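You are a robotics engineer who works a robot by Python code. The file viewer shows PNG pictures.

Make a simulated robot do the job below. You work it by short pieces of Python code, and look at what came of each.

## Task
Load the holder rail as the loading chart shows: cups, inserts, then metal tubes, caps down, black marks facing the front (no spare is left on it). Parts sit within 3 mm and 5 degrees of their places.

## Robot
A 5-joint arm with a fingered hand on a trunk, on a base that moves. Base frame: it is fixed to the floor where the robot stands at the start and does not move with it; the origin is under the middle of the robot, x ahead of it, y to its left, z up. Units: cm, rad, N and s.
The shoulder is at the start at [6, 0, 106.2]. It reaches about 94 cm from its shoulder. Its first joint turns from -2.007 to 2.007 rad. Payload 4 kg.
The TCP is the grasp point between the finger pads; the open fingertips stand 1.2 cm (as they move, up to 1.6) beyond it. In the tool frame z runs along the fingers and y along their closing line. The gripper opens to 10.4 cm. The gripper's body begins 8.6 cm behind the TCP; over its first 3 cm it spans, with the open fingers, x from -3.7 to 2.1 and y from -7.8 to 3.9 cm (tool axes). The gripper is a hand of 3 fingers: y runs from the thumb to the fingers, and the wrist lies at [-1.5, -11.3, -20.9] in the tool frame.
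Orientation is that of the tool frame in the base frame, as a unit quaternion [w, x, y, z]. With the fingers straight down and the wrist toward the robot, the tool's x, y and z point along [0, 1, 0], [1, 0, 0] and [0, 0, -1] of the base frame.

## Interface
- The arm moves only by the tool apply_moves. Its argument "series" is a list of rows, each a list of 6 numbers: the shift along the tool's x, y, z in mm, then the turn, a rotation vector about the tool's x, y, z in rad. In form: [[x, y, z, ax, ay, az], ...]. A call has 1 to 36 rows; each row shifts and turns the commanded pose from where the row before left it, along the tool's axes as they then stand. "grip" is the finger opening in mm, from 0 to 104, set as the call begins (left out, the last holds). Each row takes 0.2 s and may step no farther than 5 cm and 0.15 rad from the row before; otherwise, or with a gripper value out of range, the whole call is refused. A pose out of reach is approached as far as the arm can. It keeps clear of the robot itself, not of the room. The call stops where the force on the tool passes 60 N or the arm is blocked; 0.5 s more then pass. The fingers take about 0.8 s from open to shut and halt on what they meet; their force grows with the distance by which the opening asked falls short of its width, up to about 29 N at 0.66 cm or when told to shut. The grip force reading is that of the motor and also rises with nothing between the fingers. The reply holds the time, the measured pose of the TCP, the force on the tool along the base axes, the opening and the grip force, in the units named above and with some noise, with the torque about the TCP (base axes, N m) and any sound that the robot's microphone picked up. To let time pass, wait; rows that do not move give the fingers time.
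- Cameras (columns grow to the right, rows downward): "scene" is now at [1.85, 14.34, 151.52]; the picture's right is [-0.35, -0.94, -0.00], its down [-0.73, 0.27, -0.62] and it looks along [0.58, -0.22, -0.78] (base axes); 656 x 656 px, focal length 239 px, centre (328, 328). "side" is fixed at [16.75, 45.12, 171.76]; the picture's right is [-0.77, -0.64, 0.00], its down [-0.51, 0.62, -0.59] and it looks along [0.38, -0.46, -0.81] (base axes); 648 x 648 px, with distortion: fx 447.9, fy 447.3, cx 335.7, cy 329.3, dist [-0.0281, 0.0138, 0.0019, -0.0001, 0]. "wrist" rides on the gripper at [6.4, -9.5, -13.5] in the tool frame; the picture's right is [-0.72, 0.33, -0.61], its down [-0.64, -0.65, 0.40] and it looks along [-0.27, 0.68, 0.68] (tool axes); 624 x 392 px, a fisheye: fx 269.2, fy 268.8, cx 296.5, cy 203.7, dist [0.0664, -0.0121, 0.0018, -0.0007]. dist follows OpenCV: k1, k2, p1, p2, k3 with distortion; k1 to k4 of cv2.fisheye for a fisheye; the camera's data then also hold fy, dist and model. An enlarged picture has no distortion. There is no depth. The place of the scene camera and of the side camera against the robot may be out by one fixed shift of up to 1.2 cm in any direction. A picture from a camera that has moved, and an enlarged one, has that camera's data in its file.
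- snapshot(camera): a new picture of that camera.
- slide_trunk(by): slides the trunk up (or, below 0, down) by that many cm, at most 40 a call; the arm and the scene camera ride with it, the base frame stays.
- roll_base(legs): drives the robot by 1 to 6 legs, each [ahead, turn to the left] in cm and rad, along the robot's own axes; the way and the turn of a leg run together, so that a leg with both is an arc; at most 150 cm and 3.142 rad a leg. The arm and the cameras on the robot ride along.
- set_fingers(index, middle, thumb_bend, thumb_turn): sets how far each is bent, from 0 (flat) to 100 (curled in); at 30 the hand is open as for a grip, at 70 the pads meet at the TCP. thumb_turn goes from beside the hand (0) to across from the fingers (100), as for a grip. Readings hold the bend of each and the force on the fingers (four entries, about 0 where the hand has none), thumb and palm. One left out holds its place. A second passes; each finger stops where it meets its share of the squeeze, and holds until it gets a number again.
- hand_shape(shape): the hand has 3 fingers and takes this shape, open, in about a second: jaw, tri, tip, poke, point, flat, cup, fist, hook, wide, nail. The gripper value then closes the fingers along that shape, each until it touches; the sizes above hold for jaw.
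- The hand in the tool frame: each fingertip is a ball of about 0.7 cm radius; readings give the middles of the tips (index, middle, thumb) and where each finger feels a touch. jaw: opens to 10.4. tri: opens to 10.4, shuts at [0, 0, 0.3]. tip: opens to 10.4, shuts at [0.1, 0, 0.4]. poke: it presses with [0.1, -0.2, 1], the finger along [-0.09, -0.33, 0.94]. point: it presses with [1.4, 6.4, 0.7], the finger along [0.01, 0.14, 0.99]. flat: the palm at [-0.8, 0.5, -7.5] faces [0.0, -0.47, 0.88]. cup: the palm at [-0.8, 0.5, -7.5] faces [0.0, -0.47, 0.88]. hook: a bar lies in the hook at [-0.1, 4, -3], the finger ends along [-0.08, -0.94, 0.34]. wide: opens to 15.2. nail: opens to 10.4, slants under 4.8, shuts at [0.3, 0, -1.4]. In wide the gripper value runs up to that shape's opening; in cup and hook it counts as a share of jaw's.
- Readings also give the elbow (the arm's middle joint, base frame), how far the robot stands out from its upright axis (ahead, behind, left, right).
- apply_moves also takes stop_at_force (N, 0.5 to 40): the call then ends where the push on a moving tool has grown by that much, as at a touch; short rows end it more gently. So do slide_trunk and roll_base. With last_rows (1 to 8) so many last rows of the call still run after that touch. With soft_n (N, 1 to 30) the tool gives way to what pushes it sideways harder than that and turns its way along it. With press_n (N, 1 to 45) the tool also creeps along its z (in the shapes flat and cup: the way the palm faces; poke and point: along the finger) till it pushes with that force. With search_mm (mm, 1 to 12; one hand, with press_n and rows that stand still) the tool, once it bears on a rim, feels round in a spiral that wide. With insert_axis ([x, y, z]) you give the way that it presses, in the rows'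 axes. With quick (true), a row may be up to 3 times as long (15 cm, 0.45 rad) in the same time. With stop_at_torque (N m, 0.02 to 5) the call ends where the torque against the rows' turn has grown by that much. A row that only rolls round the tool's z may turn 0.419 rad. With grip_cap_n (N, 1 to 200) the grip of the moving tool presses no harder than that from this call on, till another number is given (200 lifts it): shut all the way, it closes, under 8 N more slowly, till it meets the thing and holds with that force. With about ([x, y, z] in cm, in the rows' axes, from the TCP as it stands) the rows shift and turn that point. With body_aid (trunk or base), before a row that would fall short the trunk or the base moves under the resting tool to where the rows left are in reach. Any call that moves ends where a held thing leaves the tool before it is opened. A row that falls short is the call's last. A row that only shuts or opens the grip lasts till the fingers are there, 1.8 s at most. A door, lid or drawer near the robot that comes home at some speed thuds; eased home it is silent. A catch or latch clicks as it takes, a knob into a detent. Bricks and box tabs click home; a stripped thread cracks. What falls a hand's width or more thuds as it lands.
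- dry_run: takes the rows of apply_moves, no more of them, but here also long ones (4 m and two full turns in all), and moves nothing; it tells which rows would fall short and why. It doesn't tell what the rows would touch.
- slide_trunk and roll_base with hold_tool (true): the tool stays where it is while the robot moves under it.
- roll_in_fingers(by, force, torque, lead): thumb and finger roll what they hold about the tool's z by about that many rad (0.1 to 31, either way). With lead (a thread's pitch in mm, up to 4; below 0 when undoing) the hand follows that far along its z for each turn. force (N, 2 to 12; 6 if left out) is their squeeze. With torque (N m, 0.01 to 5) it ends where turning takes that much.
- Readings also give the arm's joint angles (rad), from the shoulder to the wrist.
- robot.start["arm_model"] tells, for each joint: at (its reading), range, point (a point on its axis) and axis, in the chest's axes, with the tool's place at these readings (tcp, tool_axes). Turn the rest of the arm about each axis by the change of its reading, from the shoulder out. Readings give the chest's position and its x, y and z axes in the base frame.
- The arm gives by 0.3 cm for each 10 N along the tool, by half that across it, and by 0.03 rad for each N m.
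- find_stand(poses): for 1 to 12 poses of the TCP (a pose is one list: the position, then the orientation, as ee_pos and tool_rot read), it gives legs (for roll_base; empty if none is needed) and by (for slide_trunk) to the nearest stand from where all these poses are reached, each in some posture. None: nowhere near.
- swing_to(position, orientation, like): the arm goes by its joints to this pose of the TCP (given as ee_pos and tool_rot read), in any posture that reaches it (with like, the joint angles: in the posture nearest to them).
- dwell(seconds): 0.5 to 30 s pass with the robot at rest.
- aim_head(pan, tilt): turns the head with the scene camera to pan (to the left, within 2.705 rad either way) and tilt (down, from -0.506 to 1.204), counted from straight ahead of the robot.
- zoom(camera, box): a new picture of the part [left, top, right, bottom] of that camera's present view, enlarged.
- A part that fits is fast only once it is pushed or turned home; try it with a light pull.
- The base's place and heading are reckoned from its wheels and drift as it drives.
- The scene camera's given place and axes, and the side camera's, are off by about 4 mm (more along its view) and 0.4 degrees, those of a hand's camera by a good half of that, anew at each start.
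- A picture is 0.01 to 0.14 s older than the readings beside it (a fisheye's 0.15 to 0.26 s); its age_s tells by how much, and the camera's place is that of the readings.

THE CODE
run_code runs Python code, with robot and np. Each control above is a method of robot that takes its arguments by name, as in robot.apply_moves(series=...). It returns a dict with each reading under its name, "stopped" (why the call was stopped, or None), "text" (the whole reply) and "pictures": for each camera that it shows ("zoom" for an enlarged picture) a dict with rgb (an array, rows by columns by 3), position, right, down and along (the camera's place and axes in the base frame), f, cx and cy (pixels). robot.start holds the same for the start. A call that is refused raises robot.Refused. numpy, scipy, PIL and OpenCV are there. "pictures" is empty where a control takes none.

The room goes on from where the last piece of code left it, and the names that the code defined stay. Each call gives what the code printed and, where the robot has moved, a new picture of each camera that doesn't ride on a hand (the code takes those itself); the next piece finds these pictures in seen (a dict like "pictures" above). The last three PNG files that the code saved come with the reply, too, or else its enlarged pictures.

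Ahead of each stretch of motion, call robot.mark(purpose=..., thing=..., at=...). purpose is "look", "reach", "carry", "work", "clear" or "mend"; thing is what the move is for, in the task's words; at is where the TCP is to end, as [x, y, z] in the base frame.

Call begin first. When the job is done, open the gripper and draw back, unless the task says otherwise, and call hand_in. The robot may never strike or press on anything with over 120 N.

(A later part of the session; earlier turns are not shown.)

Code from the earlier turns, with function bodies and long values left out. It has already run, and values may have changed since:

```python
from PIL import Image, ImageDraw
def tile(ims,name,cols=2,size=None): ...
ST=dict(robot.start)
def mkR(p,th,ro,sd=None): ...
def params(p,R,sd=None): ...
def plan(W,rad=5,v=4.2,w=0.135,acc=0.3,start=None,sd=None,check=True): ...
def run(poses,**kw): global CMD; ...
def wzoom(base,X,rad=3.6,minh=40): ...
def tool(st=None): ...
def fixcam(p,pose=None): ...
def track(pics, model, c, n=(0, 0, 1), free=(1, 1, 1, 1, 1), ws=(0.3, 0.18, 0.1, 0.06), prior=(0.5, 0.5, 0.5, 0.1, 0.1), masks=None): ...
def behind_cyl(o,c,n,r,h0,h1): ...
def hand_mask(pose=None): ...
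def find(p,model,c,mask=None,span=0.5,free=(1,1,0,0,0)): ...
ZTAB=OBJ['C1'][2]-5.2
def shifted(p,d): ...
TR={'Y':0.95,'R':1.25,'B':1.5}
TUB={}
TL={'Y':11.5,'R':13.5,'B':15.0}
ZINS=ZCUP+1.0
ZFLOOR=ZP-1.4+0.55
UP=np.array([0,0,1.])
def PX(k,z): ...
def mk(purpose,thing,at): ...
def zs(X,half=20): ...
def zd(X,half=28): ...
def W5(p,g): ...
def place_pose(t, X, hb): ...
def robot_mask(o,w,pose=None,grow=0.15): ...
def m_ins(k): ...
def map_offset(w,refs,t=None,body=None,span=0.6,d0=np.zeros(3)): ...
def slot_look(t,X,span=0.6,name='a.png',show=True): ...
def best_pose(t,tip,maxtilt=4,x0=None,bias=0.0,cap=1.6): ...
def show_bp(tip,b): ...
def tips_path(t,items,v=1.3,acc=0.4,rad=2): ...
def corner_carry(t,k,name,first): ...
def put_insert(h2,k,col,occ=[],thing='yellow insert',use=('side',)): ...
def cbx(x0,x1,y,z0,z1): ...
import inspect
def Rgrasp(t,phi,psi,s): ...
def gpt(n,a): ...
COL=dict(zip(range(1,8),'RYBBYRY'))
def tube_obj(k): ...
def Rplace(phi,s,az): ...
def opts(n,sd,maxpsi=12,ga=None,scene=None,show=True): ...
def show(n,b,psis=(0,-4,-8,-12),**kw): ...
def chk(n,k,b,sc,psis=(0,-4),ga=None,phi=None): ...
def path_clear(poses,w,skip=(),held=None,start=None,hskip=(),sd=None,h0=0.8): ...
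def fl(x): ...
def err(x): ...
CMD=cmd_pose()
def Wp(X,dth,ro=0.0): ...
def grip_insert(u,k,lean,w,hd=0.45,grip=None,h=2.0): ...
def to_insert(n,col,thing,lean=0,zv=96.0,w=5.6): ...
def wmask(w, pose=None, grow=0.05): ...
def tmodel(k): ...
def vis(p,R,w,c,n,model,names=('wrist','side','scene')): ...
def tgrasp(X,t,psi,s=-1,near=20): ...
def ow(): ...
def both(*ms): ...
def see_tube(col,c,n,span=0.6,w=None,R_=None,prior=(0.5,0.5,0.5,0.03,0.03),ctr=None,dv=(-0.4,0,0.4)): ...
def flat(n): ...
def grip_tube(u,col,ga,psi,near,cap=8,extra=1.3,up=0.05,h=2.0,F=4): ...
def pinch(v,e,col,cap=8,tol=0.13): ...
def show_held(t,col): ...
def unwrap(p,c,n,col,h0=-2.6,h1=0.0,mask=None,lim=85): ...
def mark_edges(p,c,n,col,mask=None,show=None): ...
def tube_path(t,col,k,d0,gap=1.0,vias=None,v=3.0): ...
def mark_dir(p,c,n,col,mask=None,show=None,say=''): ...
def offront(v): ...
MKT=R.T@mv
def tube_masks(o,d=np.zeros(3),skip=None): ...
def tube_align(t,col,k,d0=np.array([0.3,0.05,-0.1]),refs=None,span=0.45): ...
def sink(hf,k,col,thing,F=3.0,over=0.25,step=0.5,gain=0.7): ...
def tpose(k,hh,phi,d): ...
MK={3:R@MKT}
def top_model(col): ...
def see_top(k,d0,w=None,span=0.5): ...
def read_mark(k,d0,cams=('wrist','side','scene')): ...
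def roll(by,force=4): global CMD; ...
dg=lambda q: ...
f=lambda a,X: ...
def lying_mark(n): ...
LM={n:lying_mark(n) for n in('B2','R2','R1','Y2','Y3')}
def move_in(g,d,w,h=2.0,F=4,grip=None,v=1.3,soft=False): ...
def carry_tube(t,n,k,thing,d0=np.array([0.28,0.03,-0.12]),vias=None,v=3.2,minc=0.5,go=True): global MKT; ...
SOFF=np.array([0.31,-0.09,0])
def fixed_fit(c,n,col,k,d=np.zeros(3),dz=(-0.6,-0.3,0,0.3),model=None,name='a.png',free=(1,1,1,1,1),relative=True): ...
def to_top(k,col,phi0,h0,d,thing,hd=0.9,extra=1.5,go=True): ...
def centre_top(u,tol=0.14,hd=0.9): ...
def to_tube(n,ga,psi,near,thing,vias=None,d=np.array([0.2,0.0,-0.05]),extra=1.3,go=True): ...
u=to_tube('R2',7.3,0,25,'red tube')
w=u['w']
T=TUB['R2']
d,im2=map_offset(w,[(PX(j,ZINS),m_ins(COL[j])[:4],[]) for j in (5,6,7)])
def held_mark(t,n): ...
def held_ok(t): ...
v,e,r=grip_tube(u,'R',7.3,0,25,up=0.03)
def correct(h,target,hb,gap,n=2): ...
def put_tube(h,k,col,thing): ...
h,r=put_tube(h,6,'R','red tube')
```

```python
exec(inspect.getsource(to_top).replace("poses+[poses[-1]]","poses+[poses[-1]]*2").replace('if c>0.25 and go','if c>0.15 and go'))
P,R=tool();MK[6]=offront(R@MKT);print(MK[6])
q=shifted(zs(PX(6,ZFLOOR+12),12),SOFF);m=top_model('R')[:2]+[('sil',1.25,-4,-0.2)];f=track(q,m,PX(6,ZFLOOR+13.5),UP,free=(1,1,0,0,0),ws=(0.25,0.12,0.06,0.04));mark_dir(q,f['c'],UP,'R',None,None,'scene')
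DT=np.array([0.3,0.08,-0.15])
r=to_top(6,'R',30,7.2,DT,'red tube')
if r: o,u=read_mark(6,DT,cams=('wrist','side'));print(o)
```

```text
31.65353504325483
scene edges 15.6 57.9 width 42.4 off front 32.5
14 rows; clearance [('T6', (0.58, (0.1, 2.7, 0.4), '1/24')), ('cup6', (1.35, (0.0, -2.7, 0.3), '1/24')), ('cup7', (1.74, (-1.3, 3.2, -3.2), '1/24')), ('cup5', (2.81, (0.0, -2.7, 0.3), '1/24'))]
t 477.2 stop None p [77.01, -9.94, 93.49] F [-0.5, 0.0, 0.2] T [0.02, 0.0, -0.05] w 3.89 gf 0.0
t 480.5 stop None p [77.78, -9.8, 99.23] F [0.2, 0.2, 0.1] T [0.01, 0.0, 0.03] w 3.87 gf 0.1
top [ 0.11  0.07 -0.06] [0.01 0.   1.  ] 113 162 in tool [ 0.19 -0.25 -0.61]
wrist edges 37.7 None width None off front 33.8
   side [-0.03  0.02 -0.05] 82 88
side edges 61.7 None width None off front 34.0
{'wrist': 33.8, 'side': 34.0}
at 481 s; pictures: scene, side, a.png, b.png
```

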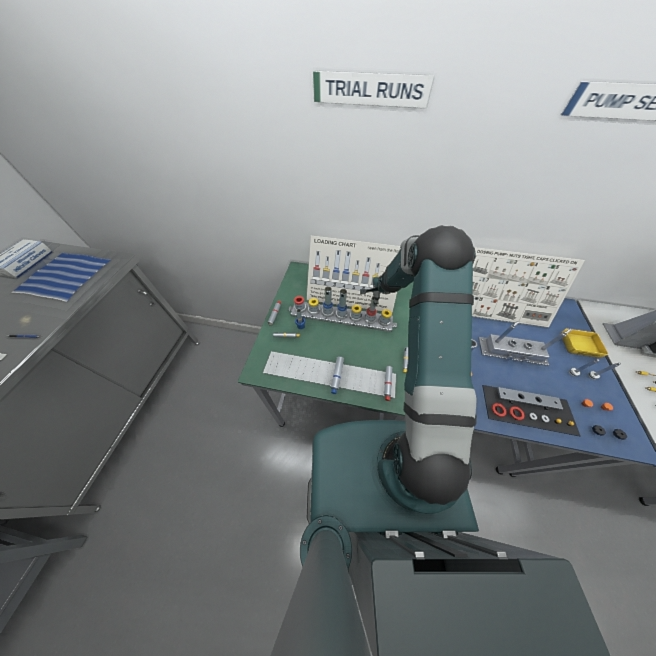

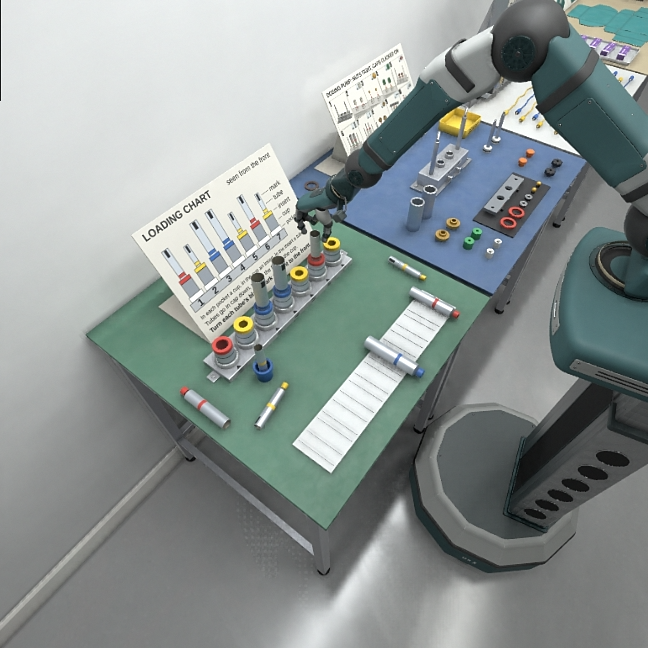

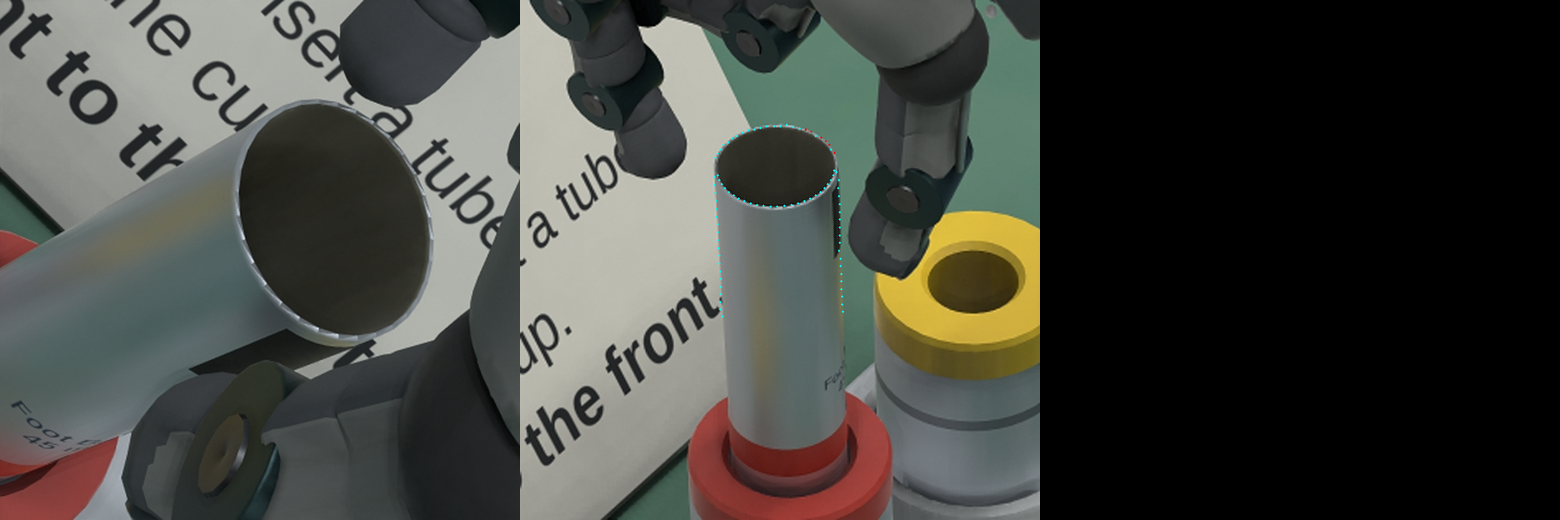

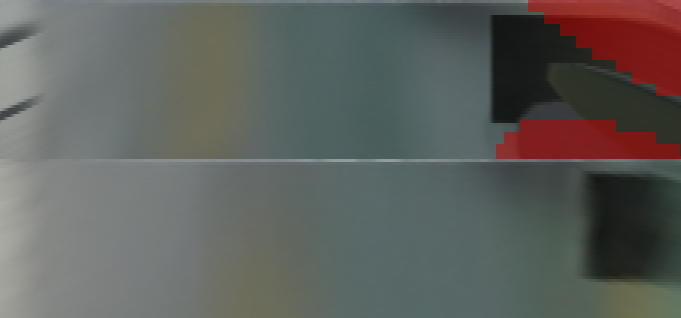

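```python
mk('work','red tube',CMD[0]);centre_top(u)
r=roll(np.radians(33.5)/1.68)
o,u=read_mark(6,DT,cams=('wrist','side'));print(o)
```

```text
t 481.2 stop None p [77.31, -9.66, 99.27] F [-0.8, -0.2, 0.1] T [-0.01, -0.01, -0.04] w 3.87 gf 0.1
t 486.4 asked 0.35 rolled 0.297 strokes 1 stop None F [-0.02, -0.12, 0.01] w 2.59
[[0.52, 1.98, 0.5], [-0.75, -0.42, -4.81], [-0.62, -2.24, 0.24]] [0.0, 0.0, 0.1, 0.0, 0.1, 0.0] None
top [ 0.25  0.01 -0.06] [0.01 0.   1.  ] 116 162 in tool [-0.15  0.19 -0.58]
   (odd width 36.1)wrist edges 11.4 None width None off front 7.3
   side [-0.05  0.01 -0.01] 80 88
side edges 35.4 None width None off front 7.7
{'wrist': 7.3, 'side': 7.7}
at 486 s; pictures: scene, side, a.png, b.png
```

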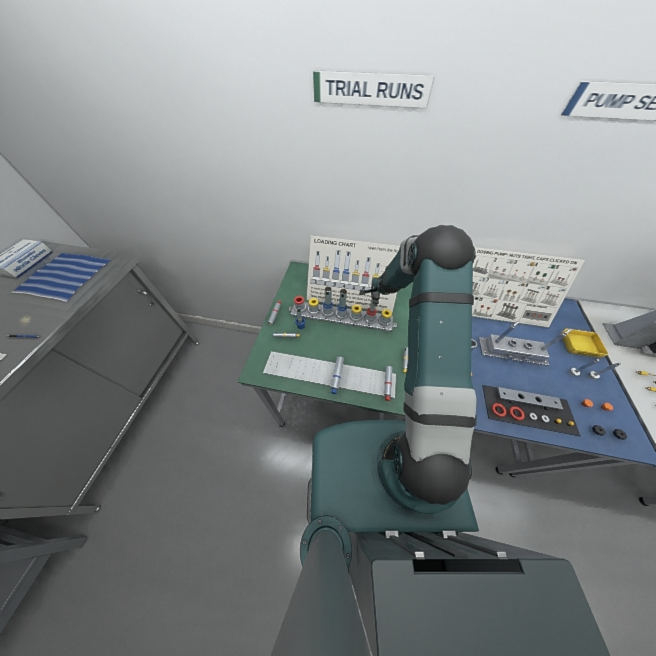

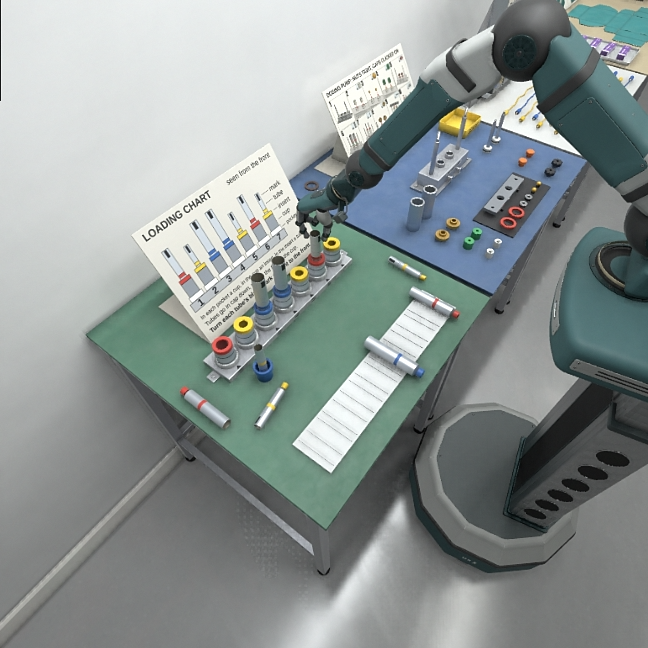

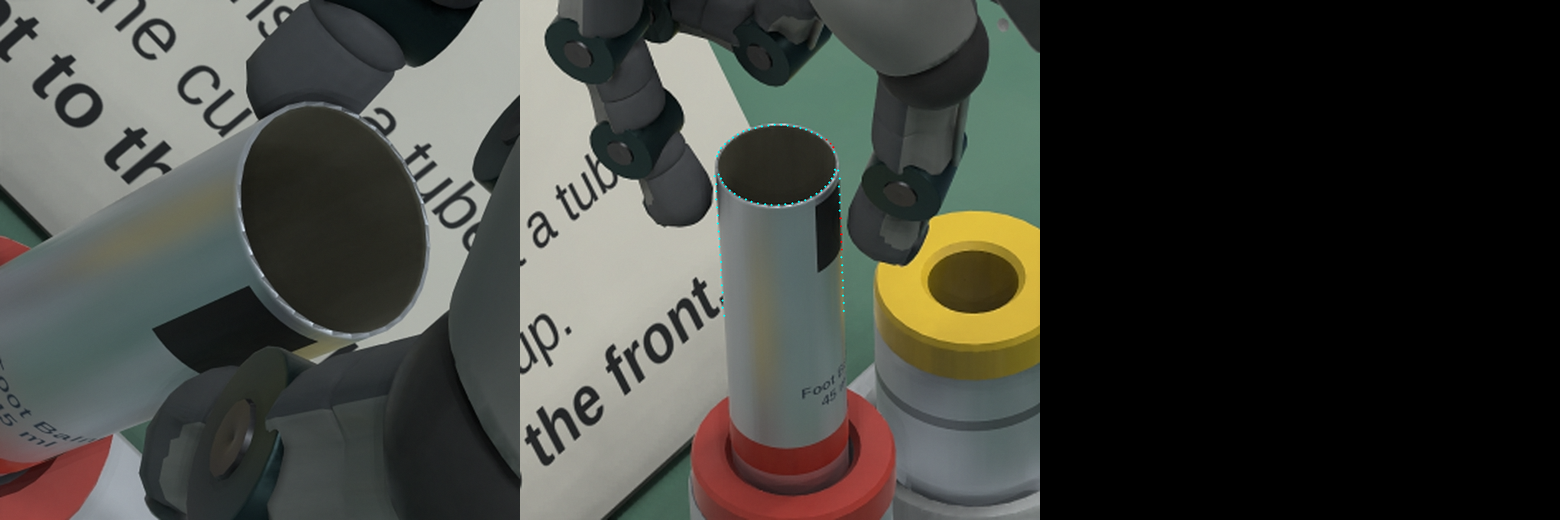

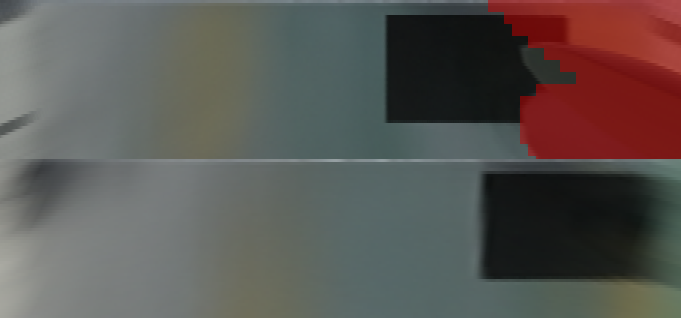

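```python
r=roll(0.115)
o,u=read_mark(6,DT,cams=('wrist','side'));print(o)
```

```text
t 491.5 asked 0.12 rolled 0.122 strokes 1 stop None F [0.04, -0.11, 0.2] w 2.23
[[0.52, 1.98, 0.5], [-0.95, -0.33, -4.73], [-0.63, -2.13, 0.47]] [0.1, 0.1, 0.0, 0.0, 0.0, 0.0] None
top [ 0.22  0.03 -0.  ] [0.01 0.01 1.  ] 113 162 in tool [-0.12  0.17 -0.64]
   (odd width 32.7)wrist edges 2.5 None width None off front -0.8
   side [-0.03 -0.03 -0.08] 78 88
side edges 26.8 None width None off front -0.9
{'wrist': -0.8, 'side': -0.9}
at 492 s; pictures: scene, side, a.png, b.png
```

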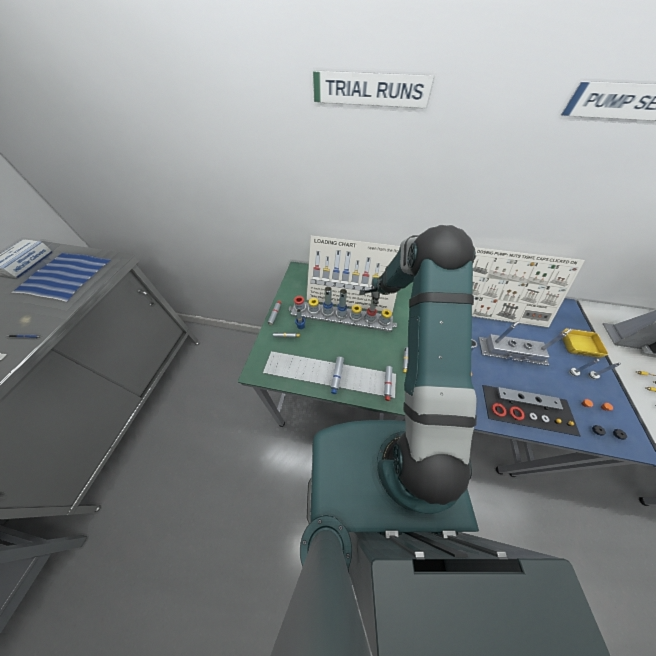

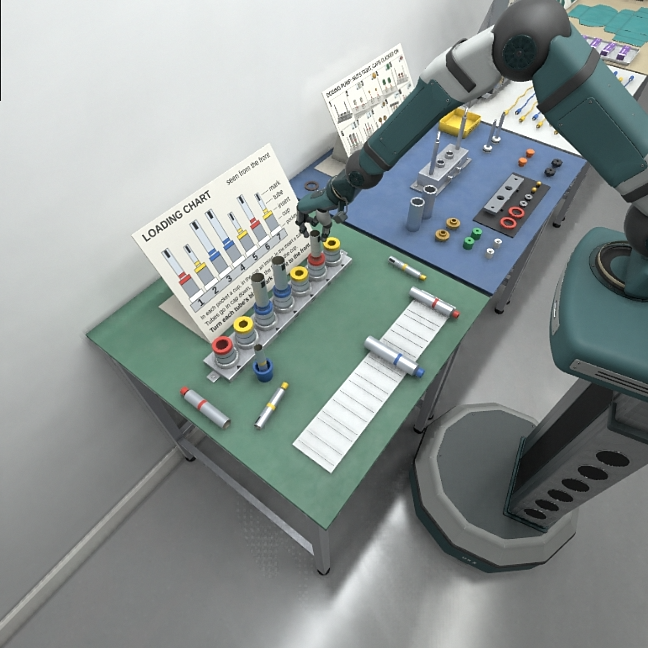

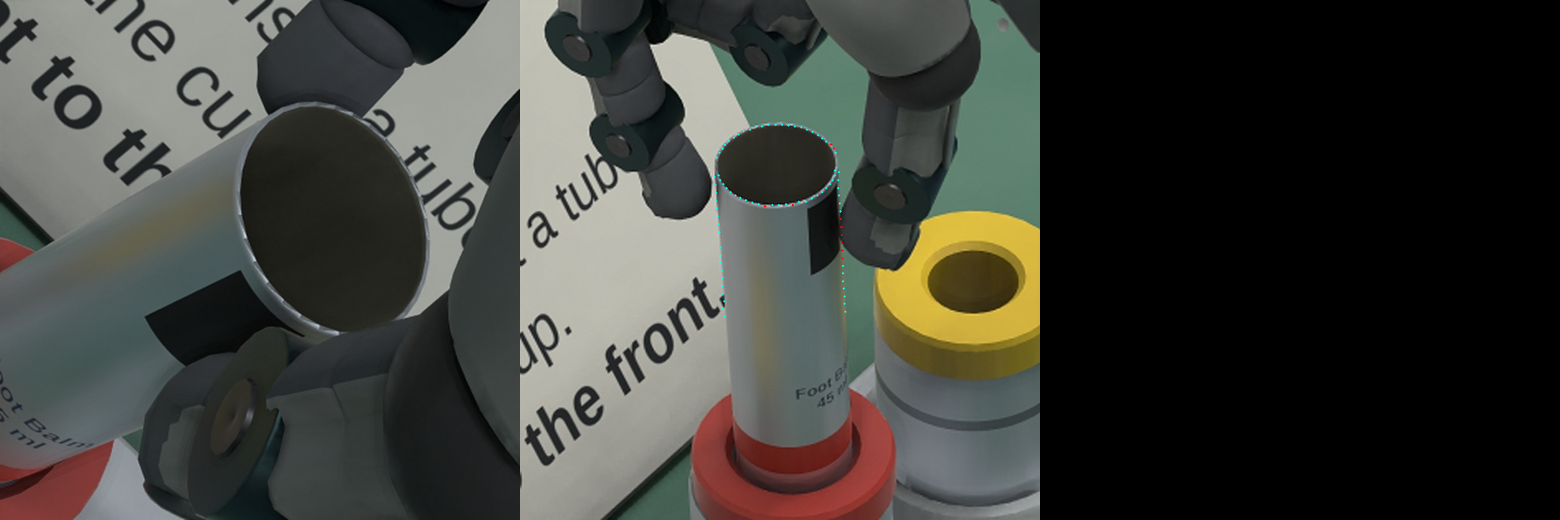

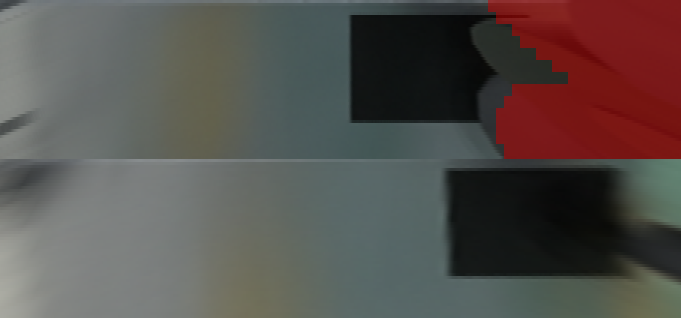

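```python
MK[6]=-0.8
exec(inspect.getsource(to_tube).replace("poses+[poses[-1]]","poses+[poses[-1]]*2")) if False else None
def to_tube(n,ga,psi,near,thing,vias=None,d=np.array([0.2,0.0,-0.05]),extra=1.3,go=True,minc=0.12):
    T=TUB[n];col=n[0];g=tgrasp(gpt(n,ga)+d,T['t'],psi,near=near);p0=CMD[0];th,ro,_=params(*CMD);w=2*TR[col]+extra
    f=lambda a,X:[*X,th+a*(g['th']-th),ro+a*(g['ro']-ro)];dh=np.r_[(g['p']-p0)[:2],0]
    W=vias(f,p0,g) if vias else [f(0,p0+[0,0,3.2]),f(0.35,p0+0.55*dh+[0,0,2.5]),f(0.9,g['p']+8*g['d'])]
    poses=plan(W+[W5(g['p']+3.0*g['d'],g)],v=4,rad=4,w=0.14);wo=max(w,ow()+1.0)
    print('phi %.1f'%g['phi'],dg(g['q']));c=path_clear(poses,wo)
    if c>minc and go:
        mk('reach',thing,g['p']);r=run(poses+[poses[-1]]*2,grip=10*wo)
        u=see_tube(col,T['end']+d,-T['t']);print(u['c']-T['end'],u['n'].round(3),u['good'],u['tot']);Image.fromarray(u['ims'][0]).save('a.png');return u
    print('NOT MOVED')
vi=lambda f,p0,g:[f(0,p0+[0,0,3.5]),f(0.15,PX(5,105.0)+[-3,0,0]),f(0.55,PX(2,104.5)+[-5,0,0]),f(0.95,g['p']+9*g['d'])]
to_tube('R1',7.4,-2,45,'red tube',vias=vi,go=False)
```

```text
phi 45.4 [ 88.  50. -12. -61.]
17 rows; clearance [('T6', (0.63, (0.0, -2.6, 0.3), '1/58')), ('R1', (1.94, (0.1, 2.6, 0.4), '58/58')), ('T3', (2.59, (0.1, 2.6, 0.4), '23/58')), ('T4', (2.62, (0.1, 2.6, 0.4), '17/58')), ('table', (3.35, (0.1, 2.6, 0.4), '58/58')), ('Y1', (4.22, (0.0, -2.6, 0.3), '42/58'))]
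NOT MOVED
at 492 s; pictures: none, as the robot has not moved
```

```python
u=to_tube('R1',7.4,-2,45,'red tube',vias=vi)
```

```text
phi 45.4 [ 88.  50. -12. -61.]
17 rows; clearance [('T6', (0.63, (0.0, -2.6, 0.3), '1/58')), ('R1', (1.94, (0.1, 2.6, 0.4), '58/58')), ('T3', (2.59, (0.1, 2.6, 0.4), '23/58')), ('T4', (2.62, (0.1, 2.6, 0.4), '17/58')), ('table', (3.35, (0.1, 2.6, 0.4), '58/58')), ('Y1', (4.22, (0.0, -2.6, 0.3), '42/58'))]
t 495.5 stop None p [66.77, 33.49, 88.54] F [0.7, 0.2, 0.5] T [-0.01, -0.02, -0.01] w 3.73 gf 0.0
[ 0.34  0.61 -0.09] [-1.   -0.04 -0.01] 208 218
at 496 s; pictures: scene, side, a.png
```

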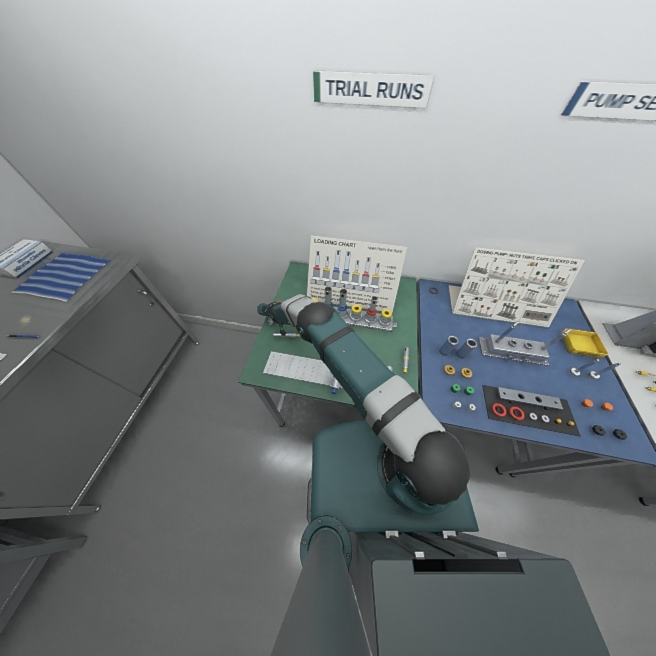

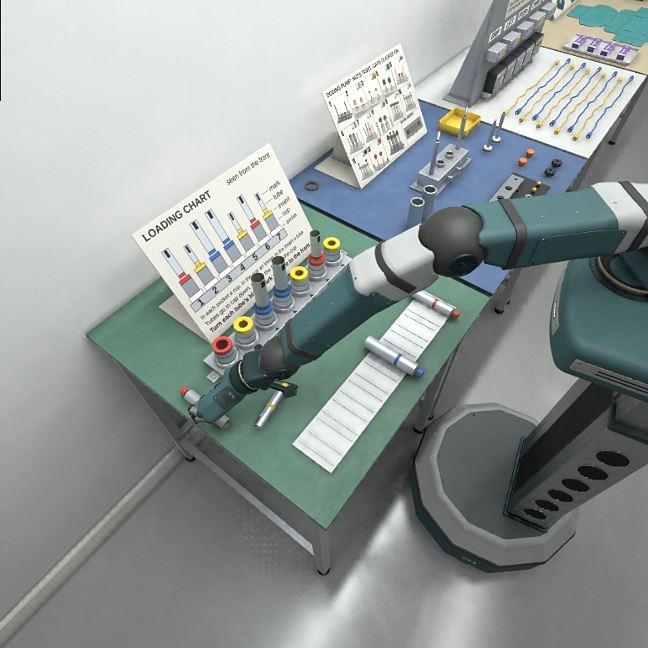

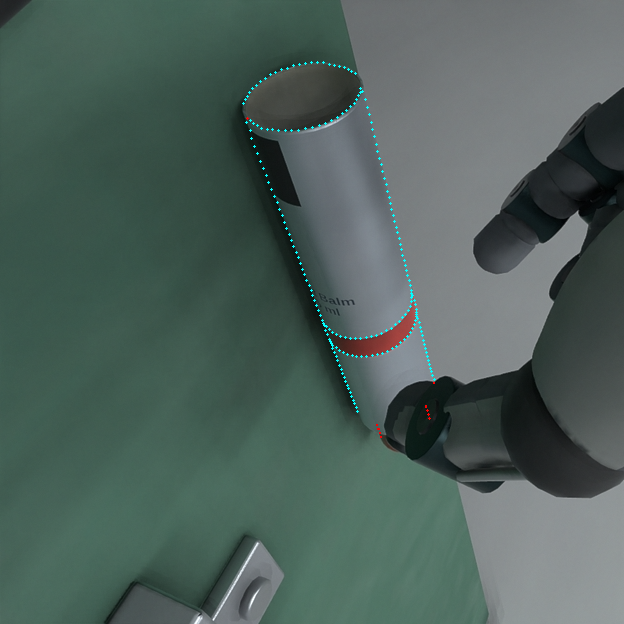

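```python
def move_in(g,d,w,h=2.0,F=4,grip=None,v=1.3,soft=False):
    bias=CMD[0]-tool()[0]
    poses=plan([W5(g['p']+bias+h*d,g),W5(g['p']+bias,g)],rad=0.8,v=v,acc=0.5)
    c=path_clear([(p-bias,R) for p,R in poses],w,start=tool())
    kw={} if F is None else dict(stop_at_force=F)
    if grip is not None: kw['grip']=grip
    r=run(poses+[poses[-1]]*2,**kw)
    if r['stopped'] and not soft: raise Exception('touched')
    return r
held_mark(u,'R1')
v,e,r=grip_tube(u,'R',7.4,-2,45,extra=1.9,up=0.03,h=2.3)
if not r['stopped'] and np.linalg.norm(e)<0.55:
    t=pinch(v,e,'R');held_mark(t,'R1');print(held_ok(t))
```

```text
wrist edges None -35.2 width None off front 89.4
mark moved by 0.4
phi 44 th 127 ro -60 [-34.  89.   0.  47.   0.  -9. -60.]
4 rows; clearance [('R1', (0.36, (0.0, -2.9, 0.3), '4/4')), ('table', (0.42, (0.1, 2.9, 0.4), '4/4')), ('rail', (3.93, (0.0, -3.6, -1.4), '4/4')), ('Y2', (5.48, (7.0, -10.2, -13.5), '4/4')), ('Y1', (5.74, (-2.0, -8.1, -12.9), '3/4'))]
t 497.3 stop None p [66.95, 33.99, 85.55] F [1.0, -0.7, 0.0] T [0.01, 0.0, 0.0] w 4.28 gf 0.1
to go (tool) [-0.04 -0.03 -0.04] 135 218
t 499.2 stop None p [66.94, 34.0, 85.56] F [0.7, 0.3, 0.1] T [0.03, 0.02, 0.0] w 2.2 gf 7.7
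[[-0.04, 1.73, 0.4], [-0.87, -0.3, -5.35], [-0.01, -1.71, 0.22]] [7.2, 0.0, 0.0, 0.1, 7.2, 0.0] [[-0.06, 1.16, 0.35], None, [0.0, -1.15, 0.34]]
held: dir [ 0.72  0.04 -0.7 ] phi 44.1 from cap 7.20 axis beyond tips -0.01, y 0.27 114 218
wrist edges None -20.7 width None off front 86.7
mark moved by 4.0
True
at 499 s; pictures: scene, side, b.png, a.png
```

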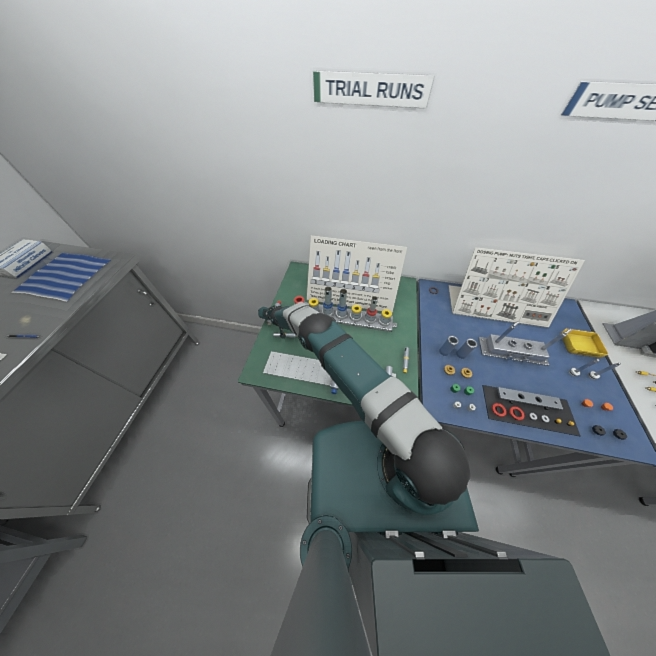

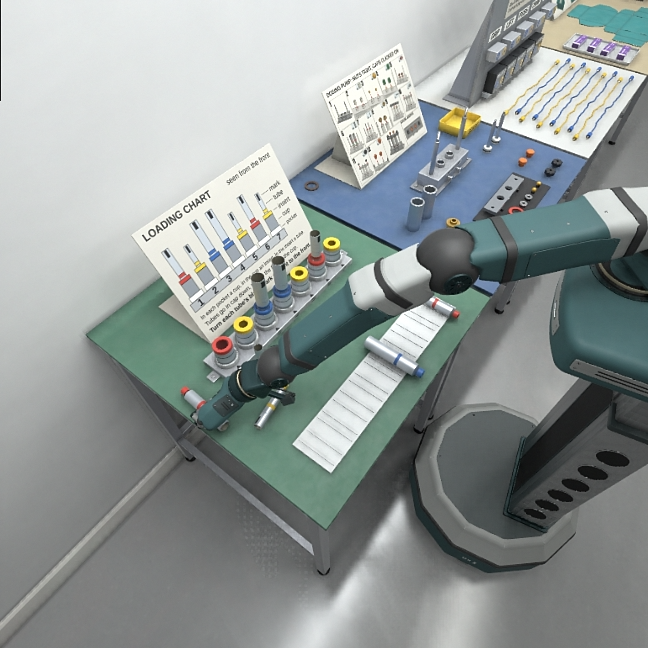

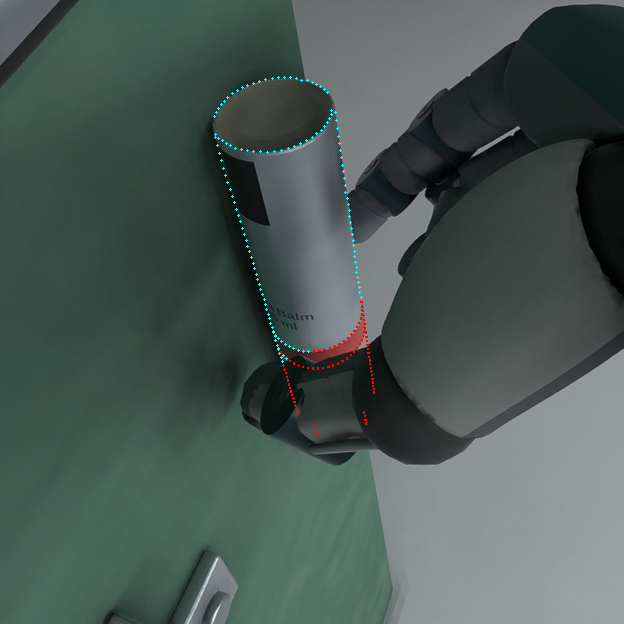

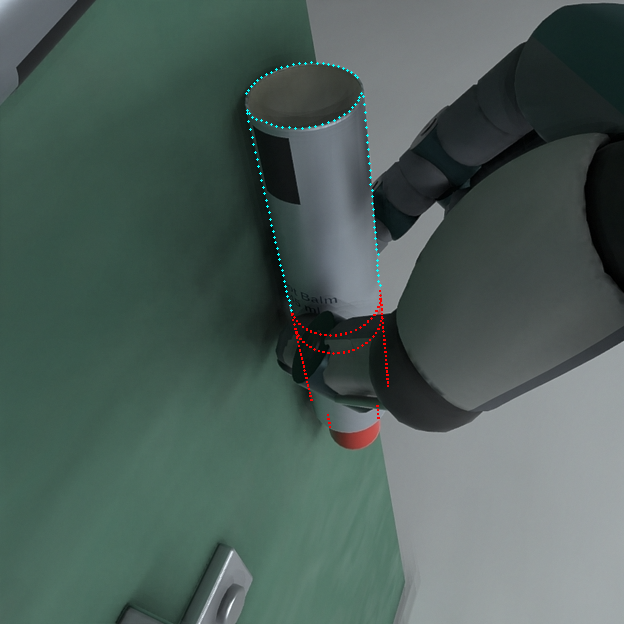

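```python
exec(inspect.getsource(carry_tube).replace("poses+[poses[-1]]","poses+[poses[-1]]*2"))
r=carry_tube(t,'R1',1,'red tube',d0=np.array([0.35,-0.05,-0.15]))
if r: h=tube_align(t,'R',1,refs=[1,2])
```

```text
21 rows; clearance [('held-cup1', (0.85, '37/37')), ('table', (0.98, (0.1, 2.0, 0.4), '1/37')), ('held-cup2', (3.2, '37/37')), ('T3', (3.39, (-1.9, 2.0, -8.8), '37/37')), ('rail', (4.75, (0.0, -2.8, -1.3), '1/37')), ('held-P1', (4.76, '20/37'))]
lowest 3.9 mark will be off -25.7 [121.98  57.66]
t 504.0 stop None p [73.29, 22.49, 100.37] F [-0.1, -0.5, -0.3] T [-0.02, -0.01, -0.01] w 2.05 gf 8.3
[[-0.04, 1.73, 0.4], [-0.91, -0.23, -5.94], [0.04, -1.75, 0.3]] [7.0, 0.0, 0.0, 0.1, 7.0, 0.0] [[-0.05, 1.23, 0.39], None, [0.0, -1.15, 0.24]]
  ref 1 [ 0.22  0.06 -0.27] 58 170
  ref 2 [ 0.28 -0.16 -0.04] 86 170
hand camera: d [ 0.28 -0.16 -0.04] axis [0.   0.03 1.  ] 111 err [-0.05  0.29 -0.61]
   side insert seen off [-0.09  0.06  0.  ] 111
   scene insert seen off [ 0.27 -0.    0.  ] 110
all: axis [0.01 0.03 1.  ] 238 654 err [ 0.14  0.37 -0.69] | fixed only: axis [0.02 0.02 1.  ] err [ 0.17  0.36 -0.59]
held: dir [ 0.73  0.05 -0.68] phi 42.8 from cap 7.29 axis beyond tips -0.15, y 0.14 238 654
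at 504 s; pictures: scene, side, a.png
```

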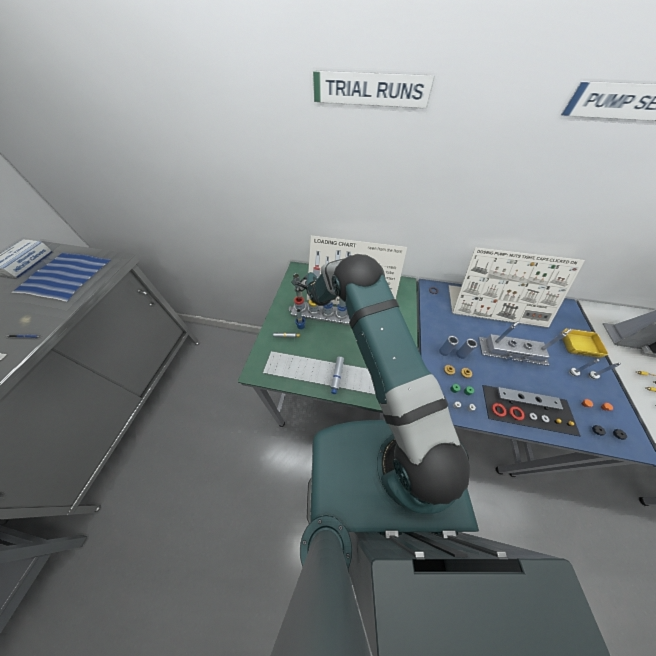

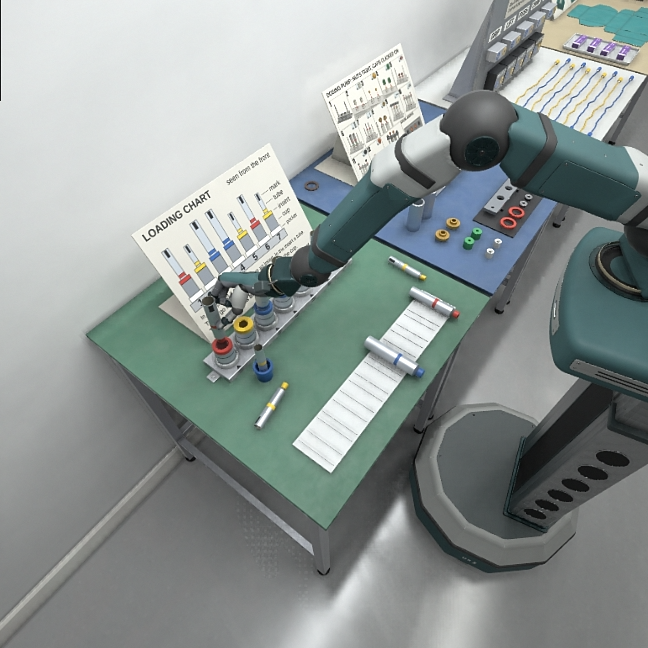

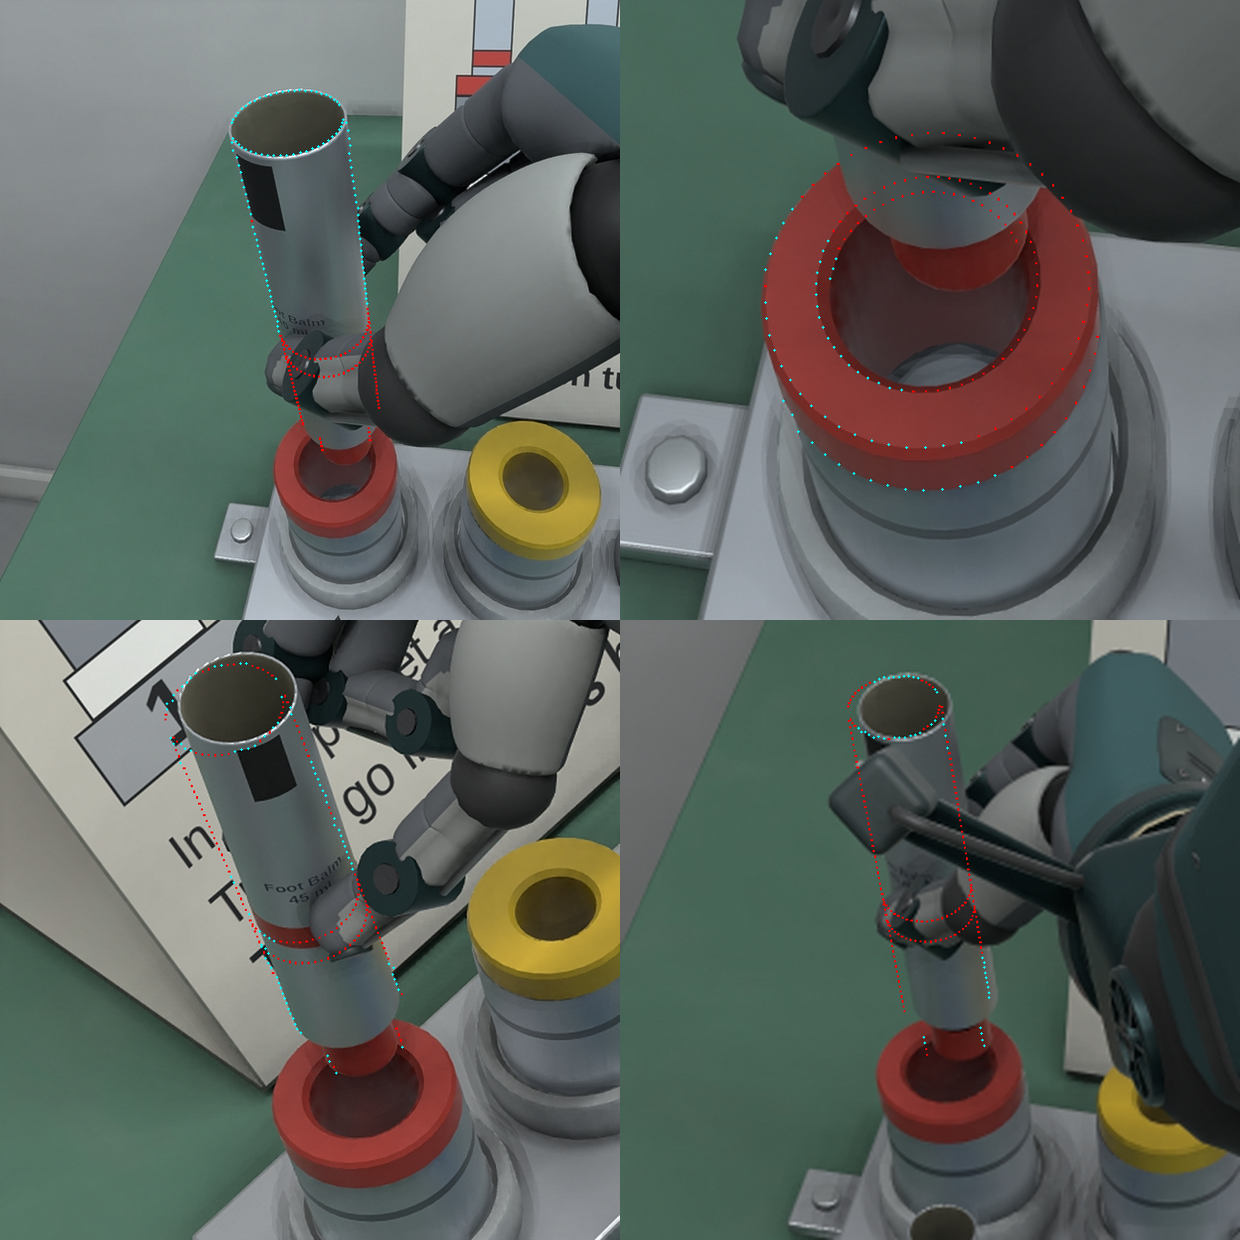

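```python
def fixed_fit(c,n,col,k,d=np.zeros(3),dz=(-0.6,-0.3,0,0.3),model=None,name='a.png',free=(1,1,1,1,1),relative=True,dxy=((0,0),),prior=(0.5,0.5,0.5,0.03,0.03)):
    L=TL[col];P,R=tool();tg=PX(k,ZINS);pics=[];masks=[];n=np.array(n,float);off=np.zeros(3)
    for cam,half in(('side',40),('scene',20)):
        q=(zd if cam=='side' else zs)(c-n*(L*0.47),half*L/15)
        if cam=='scene': q=shifted(q,SOFF)
        rm=both(robot_mask(q['position'],ow(),(P-d,R)),*tube_masks(q['position'],skip=k))
        v=find(q,m_ins(COL[k])[:4],tg,both(rm,behind_cyl(q['position'],c,n,TR[col]+0.1,-L-0.1,0.1)),span=0.3)
        if v['good']>45 and relative: off=v['c']-tg
        print('  ',cam,'insert seen off',v['c']-tg,v['good'])
        pics.append(shifted(q,off));masks.append(both(rm,behind_cyl(q['position'],tg,UP,2.2,-6,-0.05),lambda X:X[:,2]<ZINS))
    h=max((track(pics,model or tmodel(col),c+[a,b,z],n,masks=masks,free=free,ws=(0.25,0.15,0.09,0.05),prior=prior) for z in dz for a,b in dxy),key=lambda u:u['good'])
    h['err']=tg-(h['c']-L*h['n']);print('fixed: axis',h['n'].round(3),h['good'],h['tot'],'top',h['c']-PX(k,ZFLOOR+L),'err',h['err']);tile(h['ims'],name,2,620);h['pics']=pics;h['masks']=masks;return h
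XY5=((0,0),(0.3,0),(-0.3,0),(0,0.3),(0,-0.3))
hf=fixed_fit(h['c'],[0,0.02,1],'R',1,h['d'],dz=(-0.3,0,0.3),dxy=XY5)
```

```text
side insert seen off [-0.12  0.06  0.  ] 109
   scene insert seen off [-0.04  0.09  0.  ] 109
fixed: axis [-0.03  0.01  1.  ] 258 436 top [-0.09 -0.29  6.55] err [-0.27  0.46 -0.9 ]
at 504 s; pictures: a.png
```

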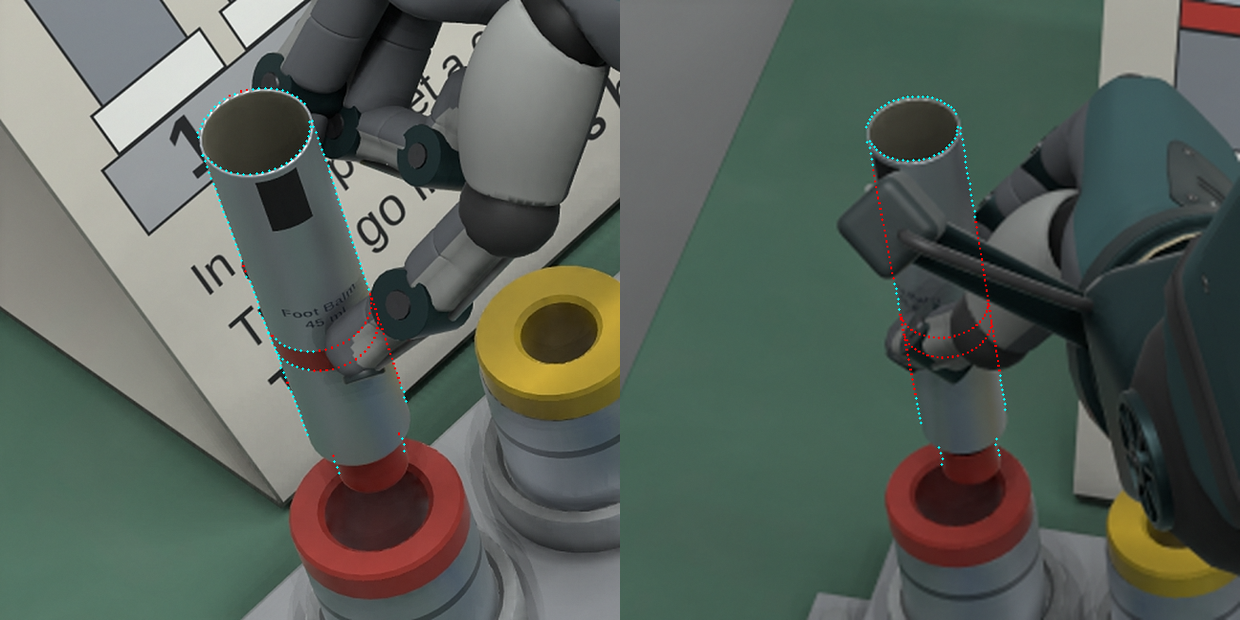

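```python
def from_fixed(hf,h):
    P,R=tool();o=dict(hf);o.update(ct=h['ct'],nt=R.T@hf['n'],d=P+R@h['ct']-hf['c']);return o
def put_tube2(hf,h,k,col,thing):
    L=TL[col];h=from_fixed(hf,h)
    if np.hypot(*h['n'][:2])>0.02 or np.hypot(*h['err'][:2])>0.3:
        correct(h,PX(k,ZINS),-L,-0.1,n=3);P,R=tool()
        h=from_fixed(fixed_fit(P+R@h['ct']-h['d'],R@h['nt'],col,k,h['d'],dz=(-0.25,0,0.25),dxy=XY5),h)
    if np.hypot(*h['n'][:2])>0.03 or np.hypot(*h['err'][:2])>0.32: print('NOT LOWERED');return h,None
    r=sink(h,k,col,thing,gain=0.85)
    if r: fixed_fit(PX(k,ZFLOOR+L),UP,col,k,h['d'],free=(1,1,1,0,0),name='b.png')
    return h,r
h,r=put_tube2(hf,h,1,'R','red tube')
```

```text
t 504.9 stop None p [73.07, 22.81, 99.49] F [-0.5, 0.7, 0.3] T [0.01, 0.03, -0.01] w 2.05 gf 7.9
   side insert seen off [-0.13  0.06  0.  ] 106
   scene insert seen off [-0.04  0.09  0.  ] 100
fixed: axis [ 0. -0.  1.] 258 436 top [-0.01 -0.05  5.55] err [0.01 0.05 0.1 ]
12 rows; clearance [('cup1', (0.7, (0.0, -2.0, 0.3), '12/12')), ('T3', (1.82, (-1.9, 1.2, -9.3), '7/12')), ('cup2', (2.47, (-1.3, 3.2, -3.2), '12/12')), ('Y1', (3.08, (0.1, -3.3, -4.7), '12/12'))]
t 507.7 stop None p [73.05, 22.85, 93.8] F [-0.1, 1.1, 2.0] T [-0.02, 0.01, 0.0] w 2.06 gf 7.9
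[[-0.04, 1.73, 0.4], [-0.91, -0.23, -5.94], [0.04, -1.75, 0.3]] [7.4, 0.0, 0.0, 0.0, 7.4, 0.1] [[0.01, 1.19, 0.39], None, [0.06, -1.19, 0.32]]
went down 5.54 of 5.55
   side insert seen off [-0.12  0.07  0.  ] 69
   scene insert seen off [-0.03  0.1   0.  ] 34
fixed: axis [0. 0. 1.] 197 436 top [ 0.02 -0.02 -0.09] err [-0.02  0.02  5.74]
at 508 s; pictures: scene, side, a.png, b.png
```

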